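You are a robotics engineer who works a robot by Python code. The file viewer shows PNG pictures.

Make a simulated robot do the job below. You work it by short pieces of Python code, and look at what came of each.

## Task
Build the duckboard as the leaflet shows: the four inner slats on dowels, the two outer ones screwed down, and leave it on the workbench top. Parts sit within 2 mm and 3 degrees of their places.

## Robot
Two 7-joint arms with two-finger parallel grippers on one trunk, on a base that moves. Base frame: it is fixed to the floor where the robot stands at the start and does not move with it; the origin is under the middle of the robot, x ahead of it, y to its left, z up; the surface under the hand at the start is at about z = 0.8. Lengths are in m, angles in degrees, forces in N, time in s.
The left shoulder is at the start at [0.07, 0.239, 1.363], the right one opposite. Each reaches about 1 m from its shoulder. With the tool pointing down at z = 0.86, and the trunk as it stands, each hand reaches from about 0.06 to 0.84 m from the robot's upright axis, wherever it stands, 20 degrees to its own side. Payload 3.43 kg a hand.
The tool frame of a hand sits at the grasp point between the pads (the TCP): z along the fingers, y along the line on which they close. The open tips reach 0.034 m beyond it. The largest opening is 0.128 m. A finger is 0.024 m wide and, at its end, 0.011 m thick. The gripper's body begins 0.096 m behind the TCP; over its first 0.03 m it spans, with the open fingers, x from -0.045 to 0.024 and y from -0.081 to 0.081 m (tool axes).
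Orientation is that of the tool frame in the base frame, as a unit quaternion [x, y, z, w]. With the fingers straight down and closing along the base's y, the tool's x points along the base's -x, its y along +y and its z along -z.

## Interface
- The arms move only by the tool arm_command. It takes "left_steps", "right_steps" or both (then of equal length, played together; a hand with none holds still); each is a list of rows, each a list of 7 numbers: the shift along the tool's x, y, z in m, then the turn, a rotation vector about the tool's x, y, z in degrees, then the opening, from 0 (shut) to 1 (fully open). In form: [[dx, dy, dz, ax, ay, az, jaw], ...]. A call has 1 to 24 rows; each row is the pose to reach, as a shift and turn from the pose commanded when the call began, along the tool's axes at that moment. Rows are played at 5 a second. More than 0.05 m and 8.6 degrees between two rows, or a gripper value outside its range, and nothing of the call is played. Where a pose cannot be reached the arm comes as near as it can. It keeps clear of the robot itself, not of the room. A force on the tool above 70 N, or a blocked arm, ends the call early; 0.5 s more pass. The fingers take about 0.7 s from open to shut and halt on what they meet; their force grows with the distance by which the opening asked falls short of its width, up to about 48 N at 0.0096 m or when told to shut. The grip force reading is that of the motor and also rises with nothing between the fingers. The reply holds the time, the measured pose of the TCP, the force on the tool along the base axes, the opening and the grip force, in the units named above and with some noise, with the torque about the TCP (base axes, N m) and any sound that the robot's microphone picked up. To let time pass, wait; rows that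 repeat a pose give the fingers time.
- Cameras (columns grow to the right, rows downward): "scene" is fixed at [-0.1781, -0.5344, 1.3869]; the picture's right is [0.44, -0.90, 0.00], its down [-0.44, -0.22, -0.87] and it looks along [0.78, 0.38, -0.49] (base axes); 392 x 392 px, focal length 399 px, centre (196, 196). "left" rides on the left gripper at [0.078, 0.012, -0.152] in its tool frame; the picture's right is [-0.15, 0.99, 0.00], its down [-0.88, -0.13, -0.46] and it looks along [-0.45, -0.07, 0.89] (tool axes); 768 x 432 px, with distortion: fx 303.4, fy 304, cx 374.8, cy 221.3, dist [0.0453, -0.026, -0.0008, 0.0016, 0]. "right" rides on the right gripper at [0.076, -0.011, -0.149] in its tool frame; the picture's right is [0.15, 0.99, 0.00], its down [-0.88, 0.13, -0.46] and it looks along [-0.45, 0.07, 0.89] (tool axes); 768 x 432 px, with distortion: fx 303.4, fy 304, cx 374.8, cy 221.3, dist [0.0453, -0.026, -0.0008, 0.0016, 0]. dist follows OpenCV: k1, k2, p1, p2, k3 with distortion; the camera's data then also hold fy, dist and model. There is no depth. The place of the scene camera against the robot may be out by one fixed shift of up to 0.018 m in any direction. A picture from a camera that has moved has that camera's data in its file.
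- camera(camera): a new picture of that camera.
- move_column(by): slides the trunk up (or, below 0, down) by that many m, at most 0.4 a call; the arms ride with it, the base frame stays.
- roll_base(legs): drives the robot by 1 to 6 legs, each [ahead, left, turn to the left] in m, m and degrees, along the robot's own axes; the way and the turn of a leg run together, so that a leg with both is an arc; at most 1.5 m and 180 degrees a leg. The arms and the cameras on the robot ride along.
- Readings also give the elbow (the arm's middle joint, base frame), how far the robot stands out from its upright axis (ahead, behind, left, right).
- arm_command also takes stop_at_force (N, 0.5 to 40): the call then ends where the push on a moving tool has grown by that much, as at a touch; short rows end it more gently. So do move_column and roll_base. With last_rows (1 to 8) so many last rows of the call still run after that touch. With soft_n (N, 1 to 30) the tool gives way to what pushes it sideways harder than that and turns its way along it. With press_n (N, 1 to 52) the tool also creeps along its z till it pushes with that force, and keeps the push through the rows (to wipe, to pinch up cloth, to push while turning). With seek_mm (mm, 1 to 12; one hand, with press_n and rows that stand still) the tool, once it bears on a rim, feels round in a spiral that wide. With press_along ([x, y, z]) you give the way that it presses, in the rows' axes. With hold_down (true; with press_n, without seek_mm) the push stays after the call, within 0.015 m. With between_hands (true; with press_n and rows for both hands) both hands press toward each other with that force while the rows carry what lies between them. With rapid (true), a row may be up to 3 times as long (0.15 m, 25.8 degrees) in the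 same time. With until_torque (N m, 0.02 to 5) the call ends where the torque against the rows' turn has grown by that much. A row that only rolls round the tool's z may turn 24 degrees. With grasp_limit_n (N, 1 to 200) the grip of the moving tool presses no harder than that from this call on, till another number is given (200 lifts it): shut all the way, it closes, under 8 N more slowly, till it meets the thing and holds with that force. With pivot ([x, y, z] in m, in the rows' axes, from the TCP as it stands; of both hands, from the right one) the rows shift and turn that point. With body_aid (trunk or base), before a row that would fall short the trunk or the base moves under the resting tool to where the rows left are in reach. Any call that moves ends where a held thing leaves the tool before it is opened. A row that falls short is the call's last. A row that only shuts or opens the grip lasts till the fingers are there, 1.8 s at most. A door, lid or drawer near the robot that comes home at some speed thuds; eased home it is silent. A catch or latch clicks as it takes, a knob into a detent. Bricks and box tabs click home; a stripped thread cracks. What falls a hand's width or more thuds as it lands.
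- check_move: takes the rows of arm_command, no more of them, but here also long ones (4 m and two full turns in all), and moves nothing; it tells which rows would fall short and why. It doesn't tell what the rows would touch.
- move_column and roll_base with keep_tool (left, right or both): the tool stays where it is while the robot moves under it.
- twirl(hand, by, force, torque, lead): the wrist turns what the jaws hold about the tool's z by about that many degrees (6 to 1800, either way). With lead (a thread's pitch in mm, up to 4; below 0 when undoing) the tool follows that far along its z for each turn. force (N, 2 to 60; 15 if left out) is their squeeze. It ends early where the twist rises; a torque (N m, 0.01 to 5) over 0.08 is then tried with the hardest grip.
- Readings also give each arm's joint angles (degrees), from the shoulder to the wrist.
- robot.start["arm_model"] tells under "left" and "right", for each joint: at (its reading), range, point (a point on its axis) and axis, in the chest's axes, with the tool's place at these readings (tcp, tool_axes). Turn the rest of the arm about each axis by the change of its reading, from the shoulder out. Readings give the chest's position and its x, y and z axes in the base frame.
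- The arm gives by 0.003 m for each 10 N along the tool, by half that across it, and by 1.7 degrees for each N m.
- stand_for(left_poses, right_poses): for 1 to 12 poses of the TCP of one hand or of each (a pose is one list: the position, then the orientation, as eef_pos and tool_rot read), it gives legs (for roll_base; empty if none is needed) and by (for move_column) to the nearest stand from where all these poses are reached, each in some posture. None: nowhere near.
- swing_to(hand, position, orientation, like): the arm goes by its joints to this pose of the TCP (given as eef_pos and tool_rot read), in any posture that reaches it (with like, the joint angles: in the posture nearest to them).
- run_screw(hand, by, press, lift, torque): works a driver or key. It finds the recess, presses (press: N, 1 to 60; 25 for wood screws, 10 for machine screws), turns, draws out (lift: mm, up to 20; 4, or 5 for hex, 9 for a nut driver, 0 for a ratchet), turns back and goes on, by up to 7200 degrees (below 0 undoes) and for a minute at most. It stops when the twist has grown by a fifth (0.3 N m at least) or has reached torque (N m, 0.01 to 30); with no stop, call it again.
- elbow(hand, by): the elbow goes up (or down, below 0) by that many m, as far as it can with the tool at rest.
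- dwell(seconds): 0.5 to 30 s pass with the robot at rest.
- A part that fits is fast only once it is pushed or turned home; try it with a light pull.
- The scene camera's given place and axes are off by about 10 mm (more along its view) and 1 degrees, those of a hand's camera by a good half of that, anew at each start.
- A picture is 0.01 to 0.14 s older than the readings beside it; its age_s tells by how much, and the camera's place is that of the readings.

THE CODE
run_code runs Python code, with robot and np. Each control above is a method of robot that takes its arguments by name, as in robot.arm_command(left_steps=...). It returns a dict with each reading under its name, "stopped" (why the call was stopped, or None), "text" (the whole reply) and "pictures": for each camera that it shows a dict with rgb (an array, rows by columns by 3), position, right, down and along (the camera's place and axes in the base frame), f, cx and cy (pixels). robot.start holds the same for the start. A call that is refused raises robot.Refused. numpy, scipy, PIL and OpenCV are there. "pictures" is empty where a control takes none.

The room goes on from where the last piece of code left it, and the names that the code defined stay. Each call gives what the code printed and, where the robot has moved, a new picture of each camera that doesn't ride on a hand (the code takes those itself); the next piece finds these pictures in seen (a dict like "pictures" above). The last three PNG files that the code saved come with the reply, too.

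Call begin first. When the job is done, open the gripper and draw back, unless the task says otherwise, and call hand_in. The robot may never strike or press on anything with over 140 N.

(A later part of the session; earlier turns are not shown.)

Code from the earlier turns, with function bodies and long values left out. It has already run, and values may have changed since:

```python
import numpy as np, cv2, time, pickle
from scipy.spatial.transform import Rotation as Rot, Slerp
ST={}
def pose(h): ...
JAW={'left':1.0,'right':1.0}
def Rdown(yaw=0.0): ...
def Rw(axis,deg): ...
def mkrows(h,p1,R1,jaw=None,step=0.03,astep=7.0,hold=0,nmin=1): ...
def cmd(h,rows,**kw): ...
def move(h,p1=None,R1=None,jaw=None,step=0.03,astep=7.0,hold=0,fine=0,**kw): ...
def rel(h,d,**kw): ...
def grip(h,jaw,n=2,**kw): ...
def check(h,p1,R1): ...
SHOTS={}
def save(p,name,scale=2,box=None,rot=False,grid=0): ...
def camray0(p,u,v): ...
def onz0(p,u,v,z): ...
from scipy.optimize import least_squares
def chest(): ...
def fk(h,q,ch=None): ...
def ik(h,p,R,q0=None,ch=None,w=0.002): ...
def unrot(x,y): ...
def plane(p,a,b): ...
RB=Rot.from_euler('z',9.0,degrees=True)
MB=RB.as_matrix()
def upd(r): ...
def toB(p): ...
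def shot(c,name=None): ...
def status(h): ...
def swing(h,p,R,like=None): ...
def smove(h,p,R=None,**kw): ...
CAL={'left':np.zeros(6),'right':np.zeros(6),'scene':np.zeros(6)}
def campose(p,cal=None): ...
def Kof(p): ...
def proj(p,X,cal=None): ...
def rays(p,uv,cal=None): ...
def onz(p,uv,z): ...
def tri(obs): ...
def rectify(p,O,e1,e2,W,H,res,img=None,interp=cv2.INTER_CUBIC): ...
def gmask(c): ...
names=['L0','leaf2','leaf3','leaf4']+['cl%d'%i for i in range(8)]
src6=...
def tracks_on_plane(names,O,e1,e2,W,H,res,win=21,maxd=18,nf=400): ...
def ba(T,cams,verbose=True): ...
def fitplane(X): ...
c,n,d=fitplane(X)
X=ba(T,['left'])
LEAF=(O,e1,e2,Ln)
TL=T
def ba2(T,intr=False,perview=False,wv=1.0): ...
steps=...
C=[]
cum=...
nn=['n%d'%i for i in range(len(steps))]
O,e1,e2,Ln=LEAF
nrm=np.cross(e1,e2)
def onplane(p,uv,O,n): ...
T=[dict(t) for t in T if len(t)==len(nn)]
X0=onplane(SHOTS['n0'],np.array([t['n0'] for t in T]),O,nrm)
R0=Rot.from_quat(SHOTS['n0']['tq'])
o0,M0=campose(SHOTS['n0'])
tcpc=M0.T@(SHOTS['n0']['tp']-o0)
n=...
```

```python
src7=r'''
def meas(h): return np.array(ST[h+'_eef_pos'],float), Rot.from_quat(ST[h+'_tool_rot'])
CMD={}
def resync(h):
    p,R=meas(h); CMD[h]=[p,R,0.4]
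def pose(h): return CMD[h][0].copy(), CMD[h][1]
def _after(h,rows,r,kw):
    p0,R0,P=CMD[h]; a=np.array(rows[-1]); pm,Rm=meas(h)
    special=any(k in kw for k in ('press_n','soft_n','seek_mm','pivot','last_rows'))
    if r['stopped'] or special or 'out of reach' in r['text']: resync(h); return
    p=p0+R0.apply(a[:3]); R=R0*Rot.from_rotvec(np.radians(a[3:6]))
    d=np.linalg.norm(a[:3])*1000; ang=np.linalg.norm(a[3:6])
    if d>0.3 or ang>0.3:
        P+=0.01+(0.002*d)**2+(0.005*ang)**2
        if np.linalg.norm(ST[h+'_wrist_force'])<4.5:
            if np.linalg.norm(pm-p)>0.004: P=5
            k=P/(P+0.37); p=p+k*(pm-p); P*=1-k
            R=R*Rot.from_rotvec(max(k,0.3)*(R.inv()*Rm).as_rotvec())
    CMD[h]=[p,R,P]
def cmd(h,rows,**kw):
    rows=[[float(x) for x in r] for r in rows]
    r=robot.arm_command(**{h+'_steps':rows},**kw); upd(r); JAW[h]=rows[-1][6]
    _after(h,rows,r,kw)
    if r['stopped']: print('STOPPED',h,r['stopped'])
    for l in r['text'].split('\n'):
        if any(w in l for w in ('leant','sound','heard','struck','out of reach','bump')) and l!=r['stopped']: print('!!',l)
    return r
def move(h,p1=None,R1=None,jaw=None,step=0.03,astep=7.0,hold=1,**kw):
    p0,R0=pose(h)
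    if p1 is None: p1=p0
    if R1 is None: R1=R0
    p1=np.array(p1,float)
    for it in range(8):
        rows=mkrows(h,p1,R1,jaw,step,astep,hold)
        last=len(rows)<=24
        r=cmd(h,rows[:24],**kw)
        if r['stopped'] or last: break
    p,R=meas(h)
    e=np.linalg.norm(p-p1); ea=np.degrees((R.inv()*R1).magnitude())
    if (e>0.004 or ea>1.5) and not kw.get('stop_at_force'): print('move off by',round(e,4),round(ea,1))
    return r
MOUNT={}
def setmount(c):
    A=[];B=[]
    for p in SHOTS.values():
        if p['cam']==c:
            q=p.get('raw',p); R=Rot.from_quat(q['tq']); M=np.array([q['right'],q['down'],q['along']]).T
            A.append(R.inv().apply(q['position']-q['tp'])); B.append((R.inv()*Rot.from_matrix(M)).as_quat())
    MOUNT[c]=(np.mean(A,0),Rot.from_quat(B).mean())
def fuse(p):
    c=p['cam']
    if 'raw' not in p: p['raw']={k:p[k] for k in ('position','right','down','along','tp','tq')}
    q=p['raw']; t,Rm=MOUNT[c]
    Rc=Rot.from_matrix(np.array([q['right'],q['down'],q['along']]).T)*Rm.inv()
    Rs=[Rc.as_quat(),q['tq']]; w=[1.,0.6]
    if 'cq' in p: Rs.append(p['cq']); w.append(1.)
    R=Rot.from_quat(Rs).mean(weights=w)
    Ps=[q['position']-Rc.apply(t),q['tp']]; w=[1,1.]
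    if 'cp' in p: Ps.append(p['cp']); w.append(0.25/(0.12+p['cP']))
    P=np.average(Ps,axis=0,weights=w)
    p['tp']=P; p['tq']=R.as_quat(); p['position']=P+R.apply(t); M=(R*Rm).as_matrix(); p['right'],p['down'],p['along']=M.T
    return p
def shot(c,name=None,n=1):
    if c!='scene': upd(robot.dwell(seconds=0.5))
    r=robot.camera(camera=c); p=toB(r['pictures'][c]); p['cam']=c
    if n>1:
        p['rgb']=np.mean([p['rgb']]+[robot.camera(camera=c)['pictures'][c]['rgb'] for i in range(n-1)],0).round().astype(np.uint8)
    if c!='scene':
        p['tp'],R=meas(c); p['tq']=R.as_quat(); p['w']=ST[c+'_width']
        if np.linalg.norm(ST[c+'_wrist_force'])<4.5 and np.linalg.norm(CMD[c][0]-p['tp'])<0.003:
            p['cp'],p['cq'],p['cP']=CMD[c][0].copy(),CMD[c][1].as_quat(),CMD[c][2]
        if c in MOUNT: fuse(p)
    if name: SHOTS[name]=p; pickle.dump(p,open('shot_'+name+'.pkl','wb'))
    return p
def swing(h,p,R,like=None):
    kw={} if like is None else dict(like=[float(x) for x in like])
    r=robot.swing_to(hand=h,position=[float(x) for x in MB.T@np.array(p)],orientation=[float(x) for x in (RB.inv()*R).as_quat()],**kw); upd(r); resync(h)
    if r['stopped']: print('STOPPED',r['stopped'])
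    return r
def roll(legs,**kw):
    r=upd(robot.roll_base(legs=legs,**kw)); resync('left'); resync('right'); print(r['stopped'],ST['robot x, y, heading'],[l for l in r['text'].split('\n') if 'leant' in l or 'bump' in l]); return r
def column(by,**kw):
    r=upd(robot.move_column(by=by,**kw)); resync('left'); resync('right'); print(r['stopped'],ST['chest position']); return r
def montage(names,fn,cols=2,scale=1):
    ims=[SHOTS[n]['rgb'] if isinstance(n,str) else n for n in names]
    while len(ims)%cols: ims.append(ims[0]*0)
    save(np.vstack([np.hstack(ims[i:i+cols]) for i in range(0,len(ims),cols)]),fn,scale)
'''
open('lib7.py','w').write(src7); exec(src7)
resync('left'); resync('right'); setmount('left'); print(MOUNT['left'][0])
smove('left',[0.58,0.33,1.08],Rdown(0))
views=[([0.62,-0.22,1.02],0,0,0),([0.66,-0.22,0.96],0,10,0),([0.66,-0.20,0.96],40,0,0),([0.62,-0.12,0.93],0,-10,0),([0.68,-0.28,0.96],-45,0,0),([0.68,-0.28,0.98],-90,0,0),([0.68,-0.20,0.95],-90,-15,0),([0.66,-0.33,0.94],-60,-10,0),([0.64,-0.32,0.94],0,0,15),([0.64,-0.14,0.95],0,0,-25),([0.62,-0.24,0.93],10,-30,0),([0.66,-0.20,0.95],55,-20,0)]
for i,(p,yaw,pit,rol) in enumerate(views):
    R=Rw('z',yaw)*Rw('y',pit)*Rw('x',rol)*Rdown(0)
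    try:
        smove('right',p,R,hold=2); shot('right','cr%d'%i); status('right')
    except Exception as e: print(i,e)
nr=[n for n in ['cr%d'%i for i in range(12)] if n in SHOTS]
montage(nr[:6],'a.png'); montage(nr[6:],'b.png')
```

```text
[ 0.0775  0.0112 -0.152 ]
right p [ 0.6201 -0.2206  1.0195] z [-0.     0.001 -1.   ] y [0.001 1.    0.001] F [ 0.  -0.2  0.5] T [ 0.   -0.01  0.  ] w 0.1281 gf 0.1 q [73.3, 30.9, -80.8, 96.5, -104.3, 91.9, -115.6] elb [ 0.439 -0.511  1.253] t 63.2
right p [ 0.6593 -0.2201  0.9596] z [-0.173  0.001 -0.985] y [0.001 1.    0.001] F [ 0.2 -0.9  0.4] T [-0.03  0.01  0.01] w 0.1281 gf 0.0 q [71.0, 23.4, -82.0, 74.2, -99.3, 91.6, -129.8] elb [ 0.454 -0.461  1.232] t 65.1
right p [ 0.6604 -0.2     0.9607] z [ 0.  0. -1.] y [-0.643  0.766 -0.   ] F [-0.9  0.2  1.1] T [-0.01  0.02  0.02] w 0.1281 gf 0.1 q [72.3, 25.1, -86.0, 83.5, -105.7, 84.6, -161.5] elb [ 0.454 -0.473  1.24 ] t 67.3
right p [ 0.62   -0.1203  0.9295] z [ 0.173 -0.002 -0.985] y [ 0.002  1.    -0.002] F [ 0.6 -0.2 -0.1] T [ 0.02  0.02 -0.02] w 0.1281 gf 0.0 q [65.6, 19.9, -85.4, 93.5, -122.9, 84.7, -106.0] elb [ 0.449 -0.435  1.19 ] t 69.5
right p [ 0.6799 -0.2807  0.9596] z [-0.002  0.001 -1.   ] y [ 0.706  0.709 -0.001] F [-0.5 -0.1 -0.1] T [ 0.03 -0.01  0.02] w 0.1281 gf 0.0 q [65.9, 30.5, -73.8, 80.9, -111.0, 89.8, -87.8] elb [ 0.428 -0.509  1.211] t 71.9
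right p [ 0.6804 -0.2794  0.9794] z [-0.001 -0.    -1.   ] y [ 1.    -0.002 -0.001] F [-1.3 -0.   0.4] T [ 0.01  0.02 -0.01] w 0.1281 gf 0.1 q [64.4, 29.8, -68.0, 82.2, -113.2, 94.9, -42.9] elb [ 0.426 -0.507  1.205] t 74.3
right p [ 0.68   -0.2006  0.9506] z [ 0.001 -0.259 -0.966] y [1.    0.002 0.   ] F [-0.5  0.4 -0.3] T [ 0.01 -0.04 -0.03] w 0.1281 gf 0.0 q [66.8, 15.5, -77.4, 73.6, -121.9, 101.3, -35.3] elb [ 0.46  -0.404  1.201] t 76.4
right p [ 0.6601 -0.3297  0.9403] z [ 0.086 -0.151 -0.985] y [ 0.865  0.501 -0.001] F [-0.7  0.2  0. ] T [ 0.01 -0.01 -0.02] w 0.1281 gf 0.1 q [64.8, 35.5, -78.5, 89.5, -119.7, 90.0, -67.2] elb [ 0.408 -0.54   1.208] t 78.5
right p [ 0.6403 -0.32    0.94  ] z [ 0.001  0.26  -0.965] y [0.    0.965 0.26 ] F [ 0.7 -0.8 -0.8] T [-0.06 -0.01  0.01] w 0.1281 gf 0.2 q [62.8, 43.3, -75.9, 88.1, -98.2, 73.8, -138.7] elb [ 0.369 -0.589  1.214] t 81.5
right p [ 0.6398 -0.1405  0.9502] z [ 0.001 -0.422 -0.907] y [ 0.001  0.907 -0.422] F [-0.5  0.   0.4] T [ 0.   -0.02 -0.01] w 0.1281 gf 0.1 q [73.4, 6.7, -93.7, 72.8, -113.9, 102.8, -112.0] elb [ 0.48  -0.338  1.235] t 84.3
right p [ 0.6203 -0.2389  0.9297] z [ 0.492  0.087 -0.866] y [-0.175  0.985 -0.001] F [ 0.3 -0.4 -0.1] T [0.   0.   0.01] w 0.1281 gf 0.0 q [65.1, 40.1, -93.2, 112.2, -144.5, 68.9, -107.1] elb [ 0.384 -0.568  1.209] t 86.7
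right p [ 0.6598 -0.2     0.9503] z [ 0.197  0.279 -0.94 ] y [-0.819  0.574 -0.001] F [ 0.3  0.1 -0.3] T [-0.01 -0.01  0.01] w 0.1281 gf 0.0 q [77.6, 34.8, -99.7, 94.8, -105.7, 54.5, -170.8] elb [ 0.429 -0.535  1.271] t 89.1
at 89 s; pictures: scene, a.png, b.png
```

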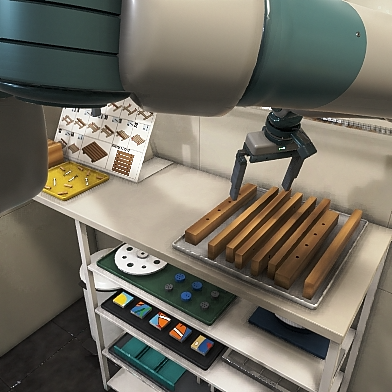

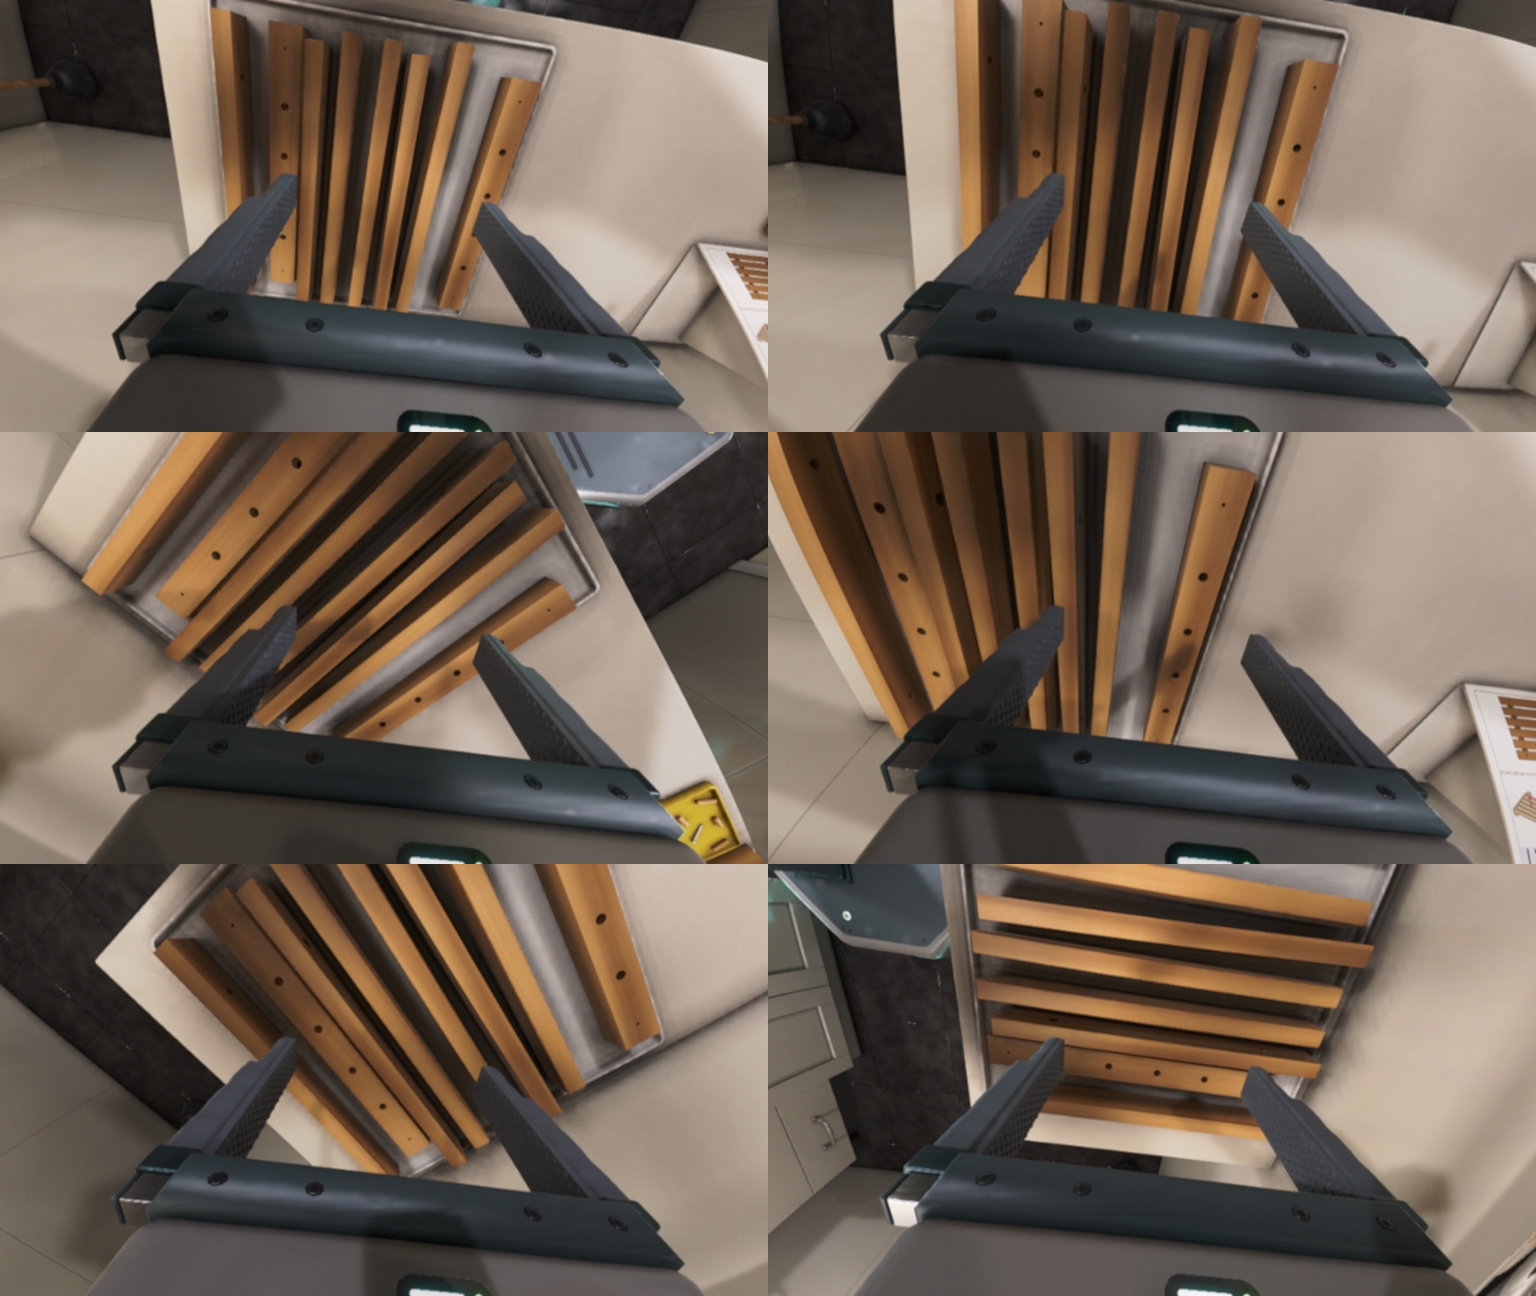

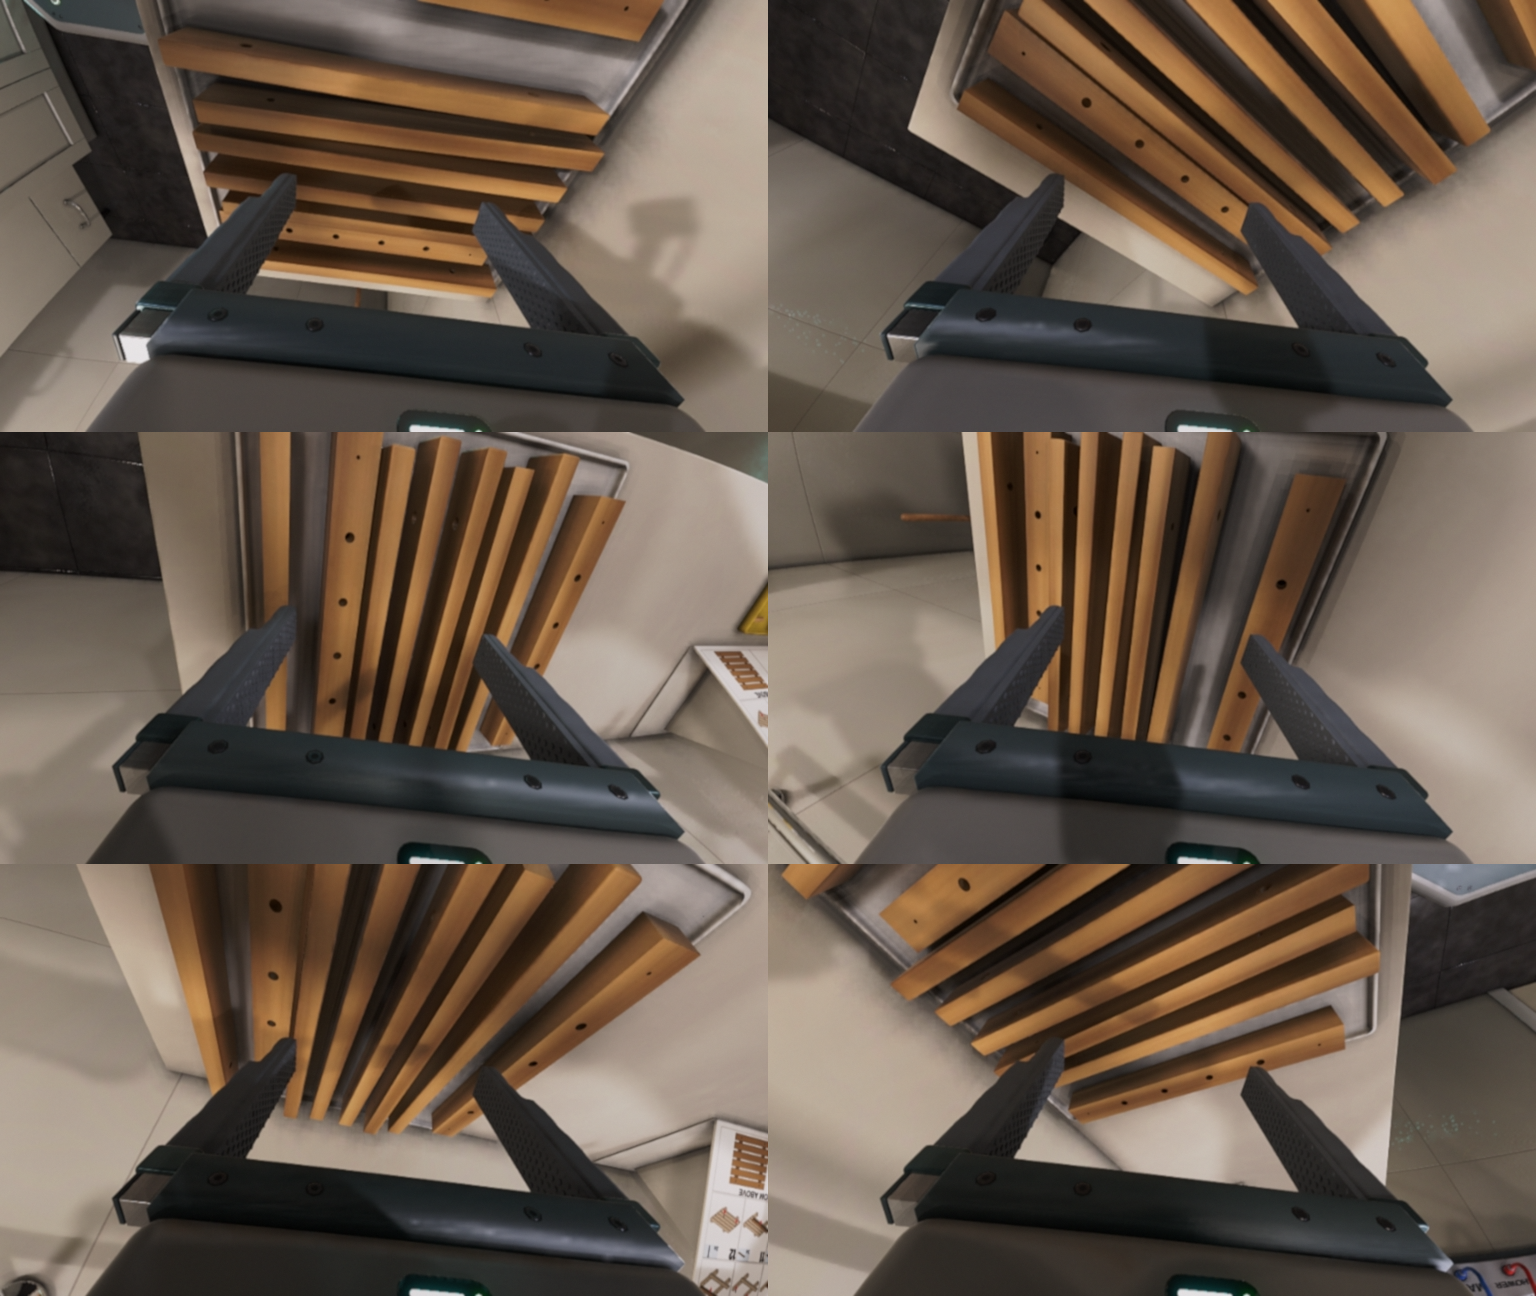

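```python
src8=r'''
def findhole(p,X,r,search=0.008,res=0.0002,e1=(1,0,0),e2=(0,1,0),ret=False,ring=1.7,mask=True):
    e1=np.array(e1,float); e2=np.array(e2,float)
    tw=int(r*ring/res)+2; sw=int(search/res); N=2*(tw+sw)+1
    O=np.array(X)-(tw+sw)*res*(e1+e2)
    im,_=rectify(p,O,e1,e2,N,N,res)
    g=np.log(im[...,0].astype(np.float32)+20)
    yy,xx=np.mgrid[-tw:tw+1,-tw:tw+1]; rr=np.hypot(xx,yy)*res
    o,_=campose(p); pix=np.linalg.norm(np.array(X)-o)/p['f']
    t=(1/(1+np.exp(-(rr-r)/(0.45*pix)))).astype(np.float32)
    s=cv2.matchTemplate(g,t,cv2.TM_CCOEFF_NORMED,mask=(rr<=r*ring+res).astype(np.float32)); s=np.nan_to_num(s,nan=0,posinf=0,neginf=0)
    _,mx,_,(a,b)=cv2.minMaxLoc(s)
    if a in (0,2*sw) or b in (0,2*sw): return (None,0,im) if ret else (None,0)
    da=0.5*(s[b,a-1]-s[b,a+1])/(s[b,a-1]-2*s[b,a]+s[b,a+1]); db=0.5*(s[b-1,a]-s[b+1,a])/(s[b-1,a]-2*s[b,a]+s[b+1,a])
    Y=np.array(X)+(a+da-sw)*res*e1+(b+db-sw)*res*e2; uv=proj(p,Y)
    if not(3<uv[0]<764 and 3<uv[1]<428): mx=0
    elif mask and not gmask(p['cam'])[int(uv[1]),int(uv[0])]: mx=0
    if ret:
        im=im.copy(); cv2.circle(im,(int((a+da+tw)*16),int((b+db+tw)*16)),int(r/res*16),(0,255,0),1,cv2.LINE_AA,4)
        return Y,mx,im
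    return Y,mx
'''
open('lib8.py','w').write(src8); exec(src8)
setmount('right'); print(MOUNT['right'][0])
for p in SHOTS.values():
    if p['cam']!='scene': fuse(p)
p=SHOTS['cr0']; q=SHOTS['cr8']
H0=[tri([(p,a),(q,b)]) for a,b in [((521,101),(604,522-432)),((502,152),(577,577-432)),((487,196),(556,625-432)),((284,48),(358,457-432)),((284,106),(350,537-432)),((284,156),(343,602-432)),((283,237),(332,701-432))]]
for h in H0: print(h)
```

```text
[ 0.0759 -0.0109 -0.1493]
(array([ 0.556 , -0.0792,  0.8334]), [array([-0.09,  0.37]), array([ 0.13, -0.41])])
(array([ 0.6084, -0.08  ,  0.8323]), [array([ 0.01, -0.03]), array([-0.01,  0.04])])
(array([ 0.6605, -0.0805,  0.8339]), [array([-0.01,  0.02]), array([ 0.01, -0.03])])
(array([ 0.5429, -0.3184,  0.8343]), [array([-0.01, -0.06]), array([0.  , 0.09])])
(array([ 0.5947, -0.3183,  0.8339]), [array([0.  , 0.09]), array([ 0.  , -0.12])])
(array([ 0.6474, -0.3184,  0.8326]), [array([-0.03,  0.19]), array([ 0.02, -0.25])])
(array([ 0.7531, -0.319 ,  0.8317]), [array([-0.11,  0.25]), array([ 0.08, -0.33])])
at 89 s; pictures: none, as the robot has not moved
```

```python
HA=[np.array([0.556+0.0523*i,-0.0793-0.0006*i,0.833]) for i in range(6)]
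HB=[np.array([0.5428+0.0523*i,-0.3183-0.0001*i,0.833]) for i in range(6)]
HH=HA+HB; RR=[0.0015,0.004,0.004,0.004,0.004,0.0015]*2
for it in range(2):
    T=[]; pats=[]
    for X,r in zip(HH,RR):
        t=[];row=[]
        for n in ['R0']+nr:
            Y,mx,im=findhole(SHOTS[n],X,r,search=0.006 if it==0 else 0.003,ret=True)
            if mx>0.85: t.append((n,proj(SHOTS[n],Y)))
            row.append(cv2.resize(im,(100,100))//(1 if mx>0.85 else 3))
        T.append(t); pats.append(np.hstack(row))
    print([len(t) for t in T])
    X=ba(T,['right']); HH=list(X); print(X); print(np.linalg.norm(np.diff(X,axis=0),axis=1))
TR=T
save(np.vstack(pats),'a.png',1)
```

```text
[8, 7, 5, 3, 5, 3, 5, 7, 7, 4, 3, 1]
Traceback (most recent call last):
  File "code19", line 15, in <module>
    X=ba(T,['right']); HH=list(X); print(X); print(np.linalg.norm(np.diff(X,axis=0),axis=1))
numpy.linalg.LinAlgError: Singular matrix
at 89 s; pictures: none, as the robot has not moved
```

```python
save(np.vstack(pats),'a.png',1)
```

```text
at 89 s; pictures: a.png
```

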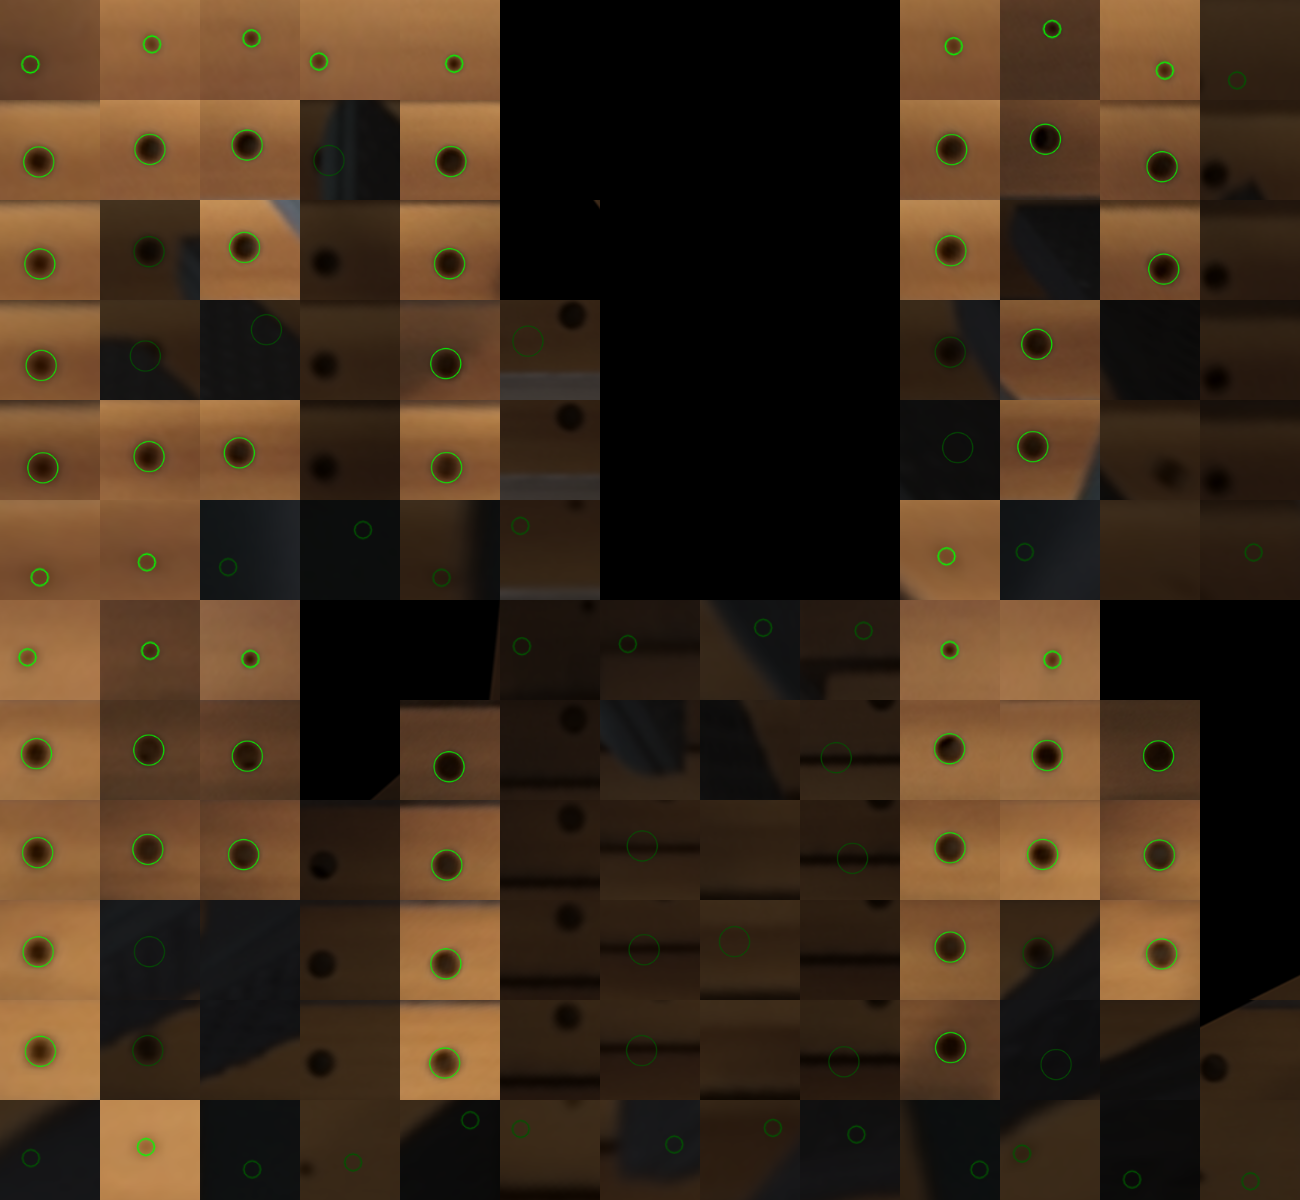

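```python
for it,srch in enumerate([0.008,0.012,0.004,0.003]):
    T=[]; pats=[]; ids=[]
    for k,(X,r) in enumerate(zip(HH,RR)):
        t=[];row=[]
        for n in ['R0']+nr:
            Y,mx,im=findhole(SHOTS[n],X,r,search=srch,ret=True,ring=1.5 if r>0.002 else 2.5)
            if mx>0.88 and (r>0.002 or it>1): t.append((n,proj(SHOTS[n],Y)))
            row.append(cv2.resize(im,(100,100))//(1 if mx>0.88 else 3))
        if len(t)>2: T.append(t); ids.append(k)
        pats.append(np.hstack(row))
    print([len(t) for t in T])
    X=ba(T,['right'],verbose=it==3)
    for k,x in zip(ids,X): HH[k]=x
    for b in (0,6):
        if b not in ids: HH[b]=HH[b+1]-(HH[b+4]-HH[b+1])/3
        if b+5 not in ids: HH[b+5]=HH[b+4]+(HH[b+4]-HH[b+1])/3
print(np.array(HH)); print(np.linalg.norm(np.diff(HH,axis=0),axis=1))
TR=T
save(np.vstack(pats),'a.png',1)
X=ba(TL,['left']); print(fitplane(X))
```

```text
[7, 6, 4, 7, 7, 8, 5, 4]
[7, 7, 6, 9, 9, 12, 9, 9]
[9, 7, 7, 6, 9, 6, 8, 9, 12, 9, 9, 5]
[9, 7, 7, 6, 9, 6, 8, 9, 12, 9, 9, 5]
R0 11 med err 0.22 bias [0.18 0.1 ]
cr0 8 med err 0.25 bias [-0.07 -0.23]
cr1 7 med err 0.31 bias [-0.2  -0.28]
cr10 7 med err 0.37 bias [-0.06  0.31]
cr11 7 med err 0.35 bias [-0.33  0.04]
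cr2 8 med err 1.12 bias [ 0.42 -0.96]
cr3 9 med err 0.29 bias [-0.1   0.07]
cr4 9 med err 0.52 bias [0.29 0.33]
cr5 4 med err 0.56 bias [-0.09  0.56]
cr6 5 med err 0.54 bias [ 0.31 -0.23]
cr7 5 med err 1.23 bias [-0.98 -0.73]
cr8 9 med err 0.66 bias [0.13 0.61]
cr9 7 med err 0.66 bias [0.53 0.29]
right [-11.143   -3.4712 -17.2814] [-0.003   0.4702 -0.3224]
[[ 0.5457 -0.0866  0.8375]
 [ 0.5991 -0.0862  0.8376]
 [ 0.6531 -0.0853  0.8371]
 [ 0.7065 -0.0854  0.8377]
 [ 0.7603 -0.0847  0.8376]
 [ 0.8135 -0.0847  0.8378]
 [ 0.5338 -0.3316  0.8369]
 [ 0.5874 -0.3315  0.8369]
 [ 0.6409 -0.3312  0.8371]
 [ 0.6945 -0.331   0.8371]
 [ 0.7481 -0.3306  0.8374]
 [ 0.8014 -0.3303  0.838 ]]
[0.0534 0.054  0.0534 0.0538 0.0532 0.3731 0.0535 0.0535 0.0537 0.0536 0.0533]
L0 110 med err 0.28 bias [-0.05 -0.23]
cl0 117 med err 0.58 bias [ 0.51 -0.24]
cl1 59 med err 0.82 bias [0.17 0.76]
cl2 75 med err 0.36 bias [-0.15  0.22]
cl3 124 med err 0.31 bias [-0.04 -0.23]
cl4 93 med err 0.5 bias [-0.03  0.44]
cl5 68 med err 0.6 bias [0.29 0.48]
cl6 83 med err 0.82 bias [-0.75  0.21]
cl7 134 med err 0.32 bias [0.2  0.09]
leaf2 166 med err 0.42 bias [0.32 0.18]
leaf3 93 med err 0.27 bias [ 0.06 -0.12]
leaf4 171 med err 0.99 bias [-0.8  -0.47]
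left [ 5.6064 -2.69   -9.8354] [ 0.2008  0.1026 -0.4807]
(array([0.7317, 0.4315, 0.8829]), array([-0.8684, -0.0141,  0.4957]), np.float64(0.0002974813857938132))
at 89 s; pictures: a.png
```

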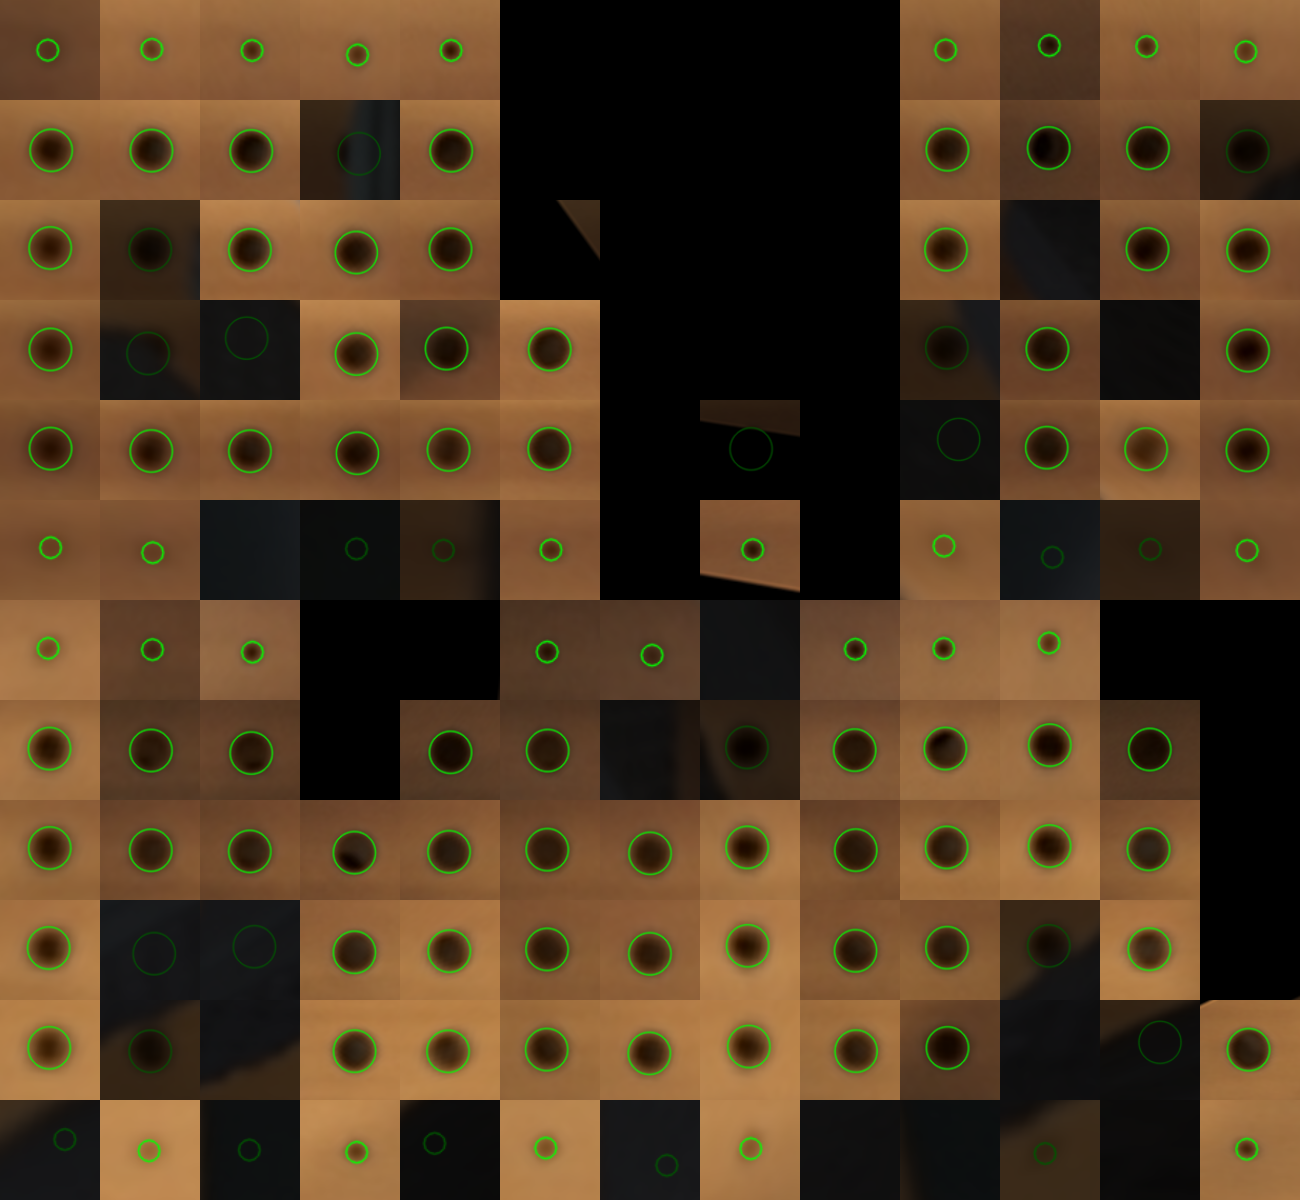

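```python
src9=r'''
def topview(p,z,u0,u1,v0,v1,res=0.0004,grid=0.02,gain=1.0):
    # picture: up = +u (away), left = +v
    W=int((v1-v0)/res); H=int((u1-u0)/res)
    im,_=rectify(p,[u1,v1,z],[0,-1,0],[-1,0,0],W,H,res)
    if gain!=1: im=(255*(im/255.)**(1/gain)).astype(np.uint8)
    im=np.ascontiguousarray(im)
    if grid:
        for u in np.arange(np.ceil(u0/grid-1e-6)*grid,u1,grid):
            y=int(round((u1-u)/res)); cv2.line(im,(0,y),(10,y),(0,255,255),1); cv2.putText(im,'%d'%round(u*1000),(11,y+4),0,0.35,(0,255,255),1)
            for v in np.arange(np.ceil(v0/grid-1e-6)*grid,v1,grid):
                cv2.circle(im,(int(round((v1-v)/res)),y),1,(0,255,255),-1)
        for v in np.arange(np.ceil(v0/grid-1e-6)*grid,v1,grid):
            x=int(round((v1-v)/res)); cv2.line(im,(x,0),(x,10),(0,255,255),1); cv2.putText(im,'%d'%round(v*1000),(x-12,21),0,0.35,(0,255,255),1)
    return im
'''
open('lib9.py','w').write(src9); exec(src9)
save(topview(SHOTS['cr0'],0.845,0.48,0.89,-0.42,-0.03),'a.png',1)
save(topview(SHOTS['cr5'],0.845,0.48,0.89,-0.42,-0.03),'b.png',1)
save(topview(SHOTS['cr6'],0.845,0.48,0.89,-0.42,-0.03,gain=1.5),'c.png',1)
```

```text
at 89 s; pictures: a.png, b.png, c.png
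```

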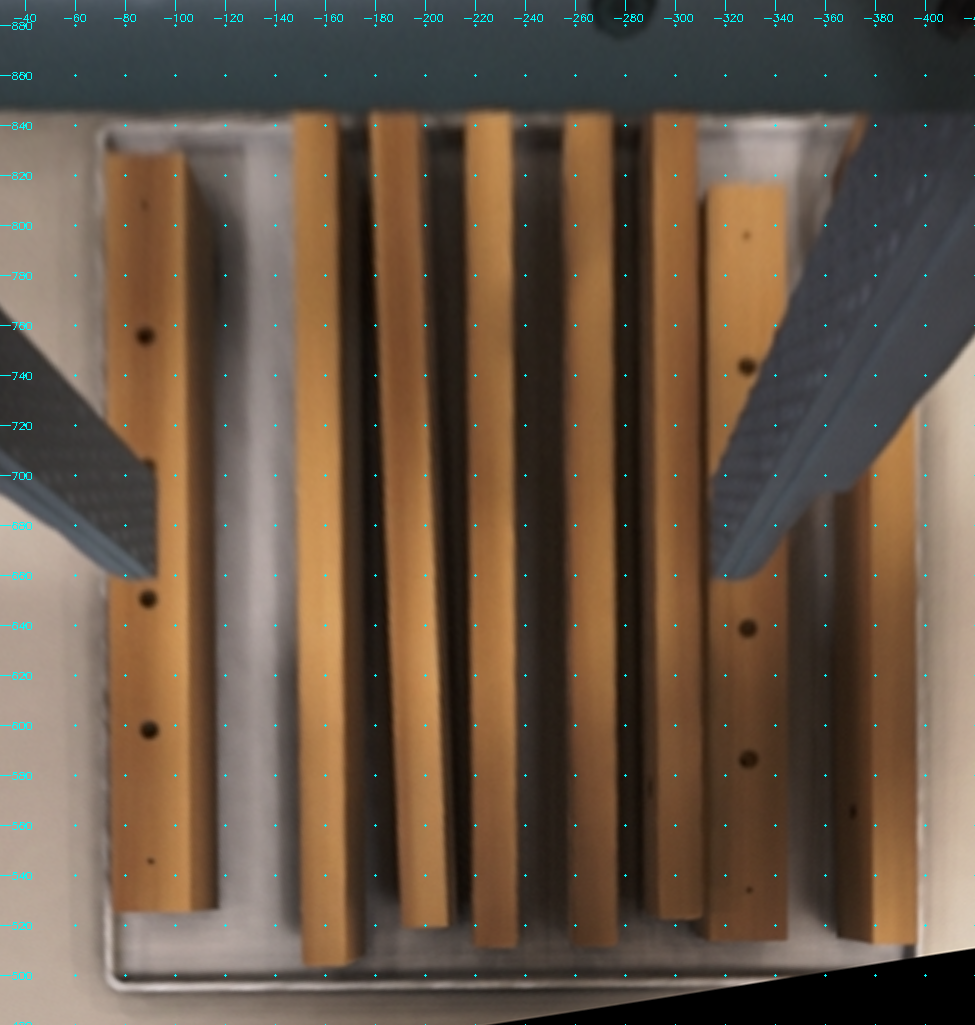

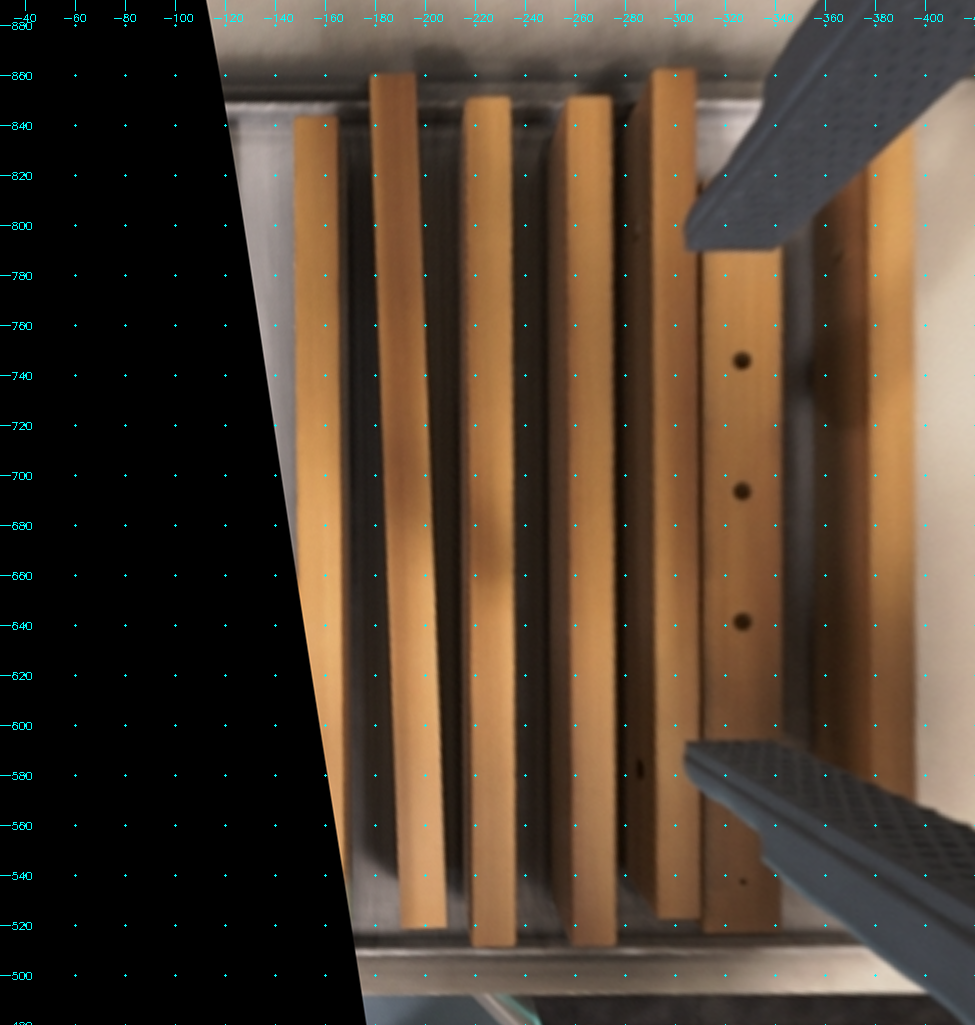

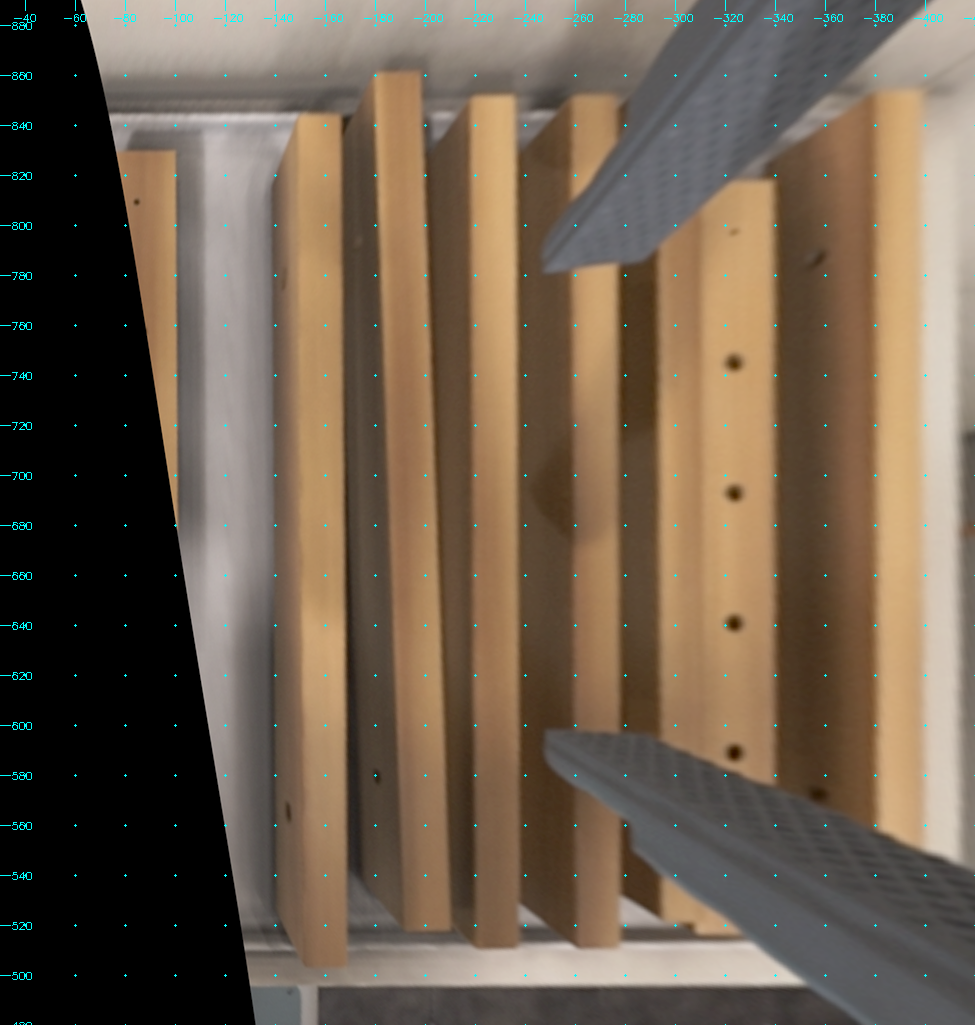

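```python
views=[([0.62,-0.02,0.96],0,0,0),([0.68,0.08,0.92],35,-15,0),([0.55,0.02,0.95],0,15,0)]
for i,(p,yaw,pit,rol) in enumerate(views):
    R=Rw('z',yaw)*Rw('y',pit)*Rw('x',rol)*Rdown(0)
    try:
        smove('right',p,R,hold=2); shot('right','fr%d'%i); status('right')
    except Exception as e: print(i,e)
save(SHOTS['fr1'],'a.png',2,rot=True)
save(topview(SHOTS['fr0'],0.80,0.44,0.90,-0.12,0.36,res=0.0005),'b.png',1)
save(topview(SHOTS['fr2'],0.80,0.44,0.90,-0.12,0.36,res=0.0005),'c.png',1)
```

```text
right p [ 0.619  -0.0202  0.9606] z [-0.     0.001 -1.   ] y [-0.     1.     0.001] F [-1.  -0.3 -0.4] T [ 0.02  0.   -0.01] w 0.1281 gf 0.0 q [77.7, 5.9, -96.4, 78.0, -100.7, 79.9, -106.3] elb [ 0.488 -0.331  1.265] t 92.4
right p [0.68   0.0799 0.9192] z [ 0.214  0.148 -0.966] y [-0.574  0.819 -0.002] F [-0.3  1.2  0.2] T [-0.01  0.02 -0.02] w 0.1281 gf 0.1 q [74.8, -5.2, -100.1, 61.2, -109.3, 62.9, -142.5] elb [ 0.476 -0.249  1.24 ] t 94.8
right p [0.5501 0.02   0.9504] z [-0.26  -0.    -0.965] y [ 0.001  1.    -0.001] F [-0.1 -0.3 -0.3] T [-0.03 -0.02  0.  ] w 0.1281 gf 0.1 q [74.6, 0.7, -94.5, 72.6, -89.1, 85.5, -108.1] elb [ 0.484 -0.29   1.24 ] t 97.3
at 97 s; pictures: scene, a.png, b.png, c.png
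```

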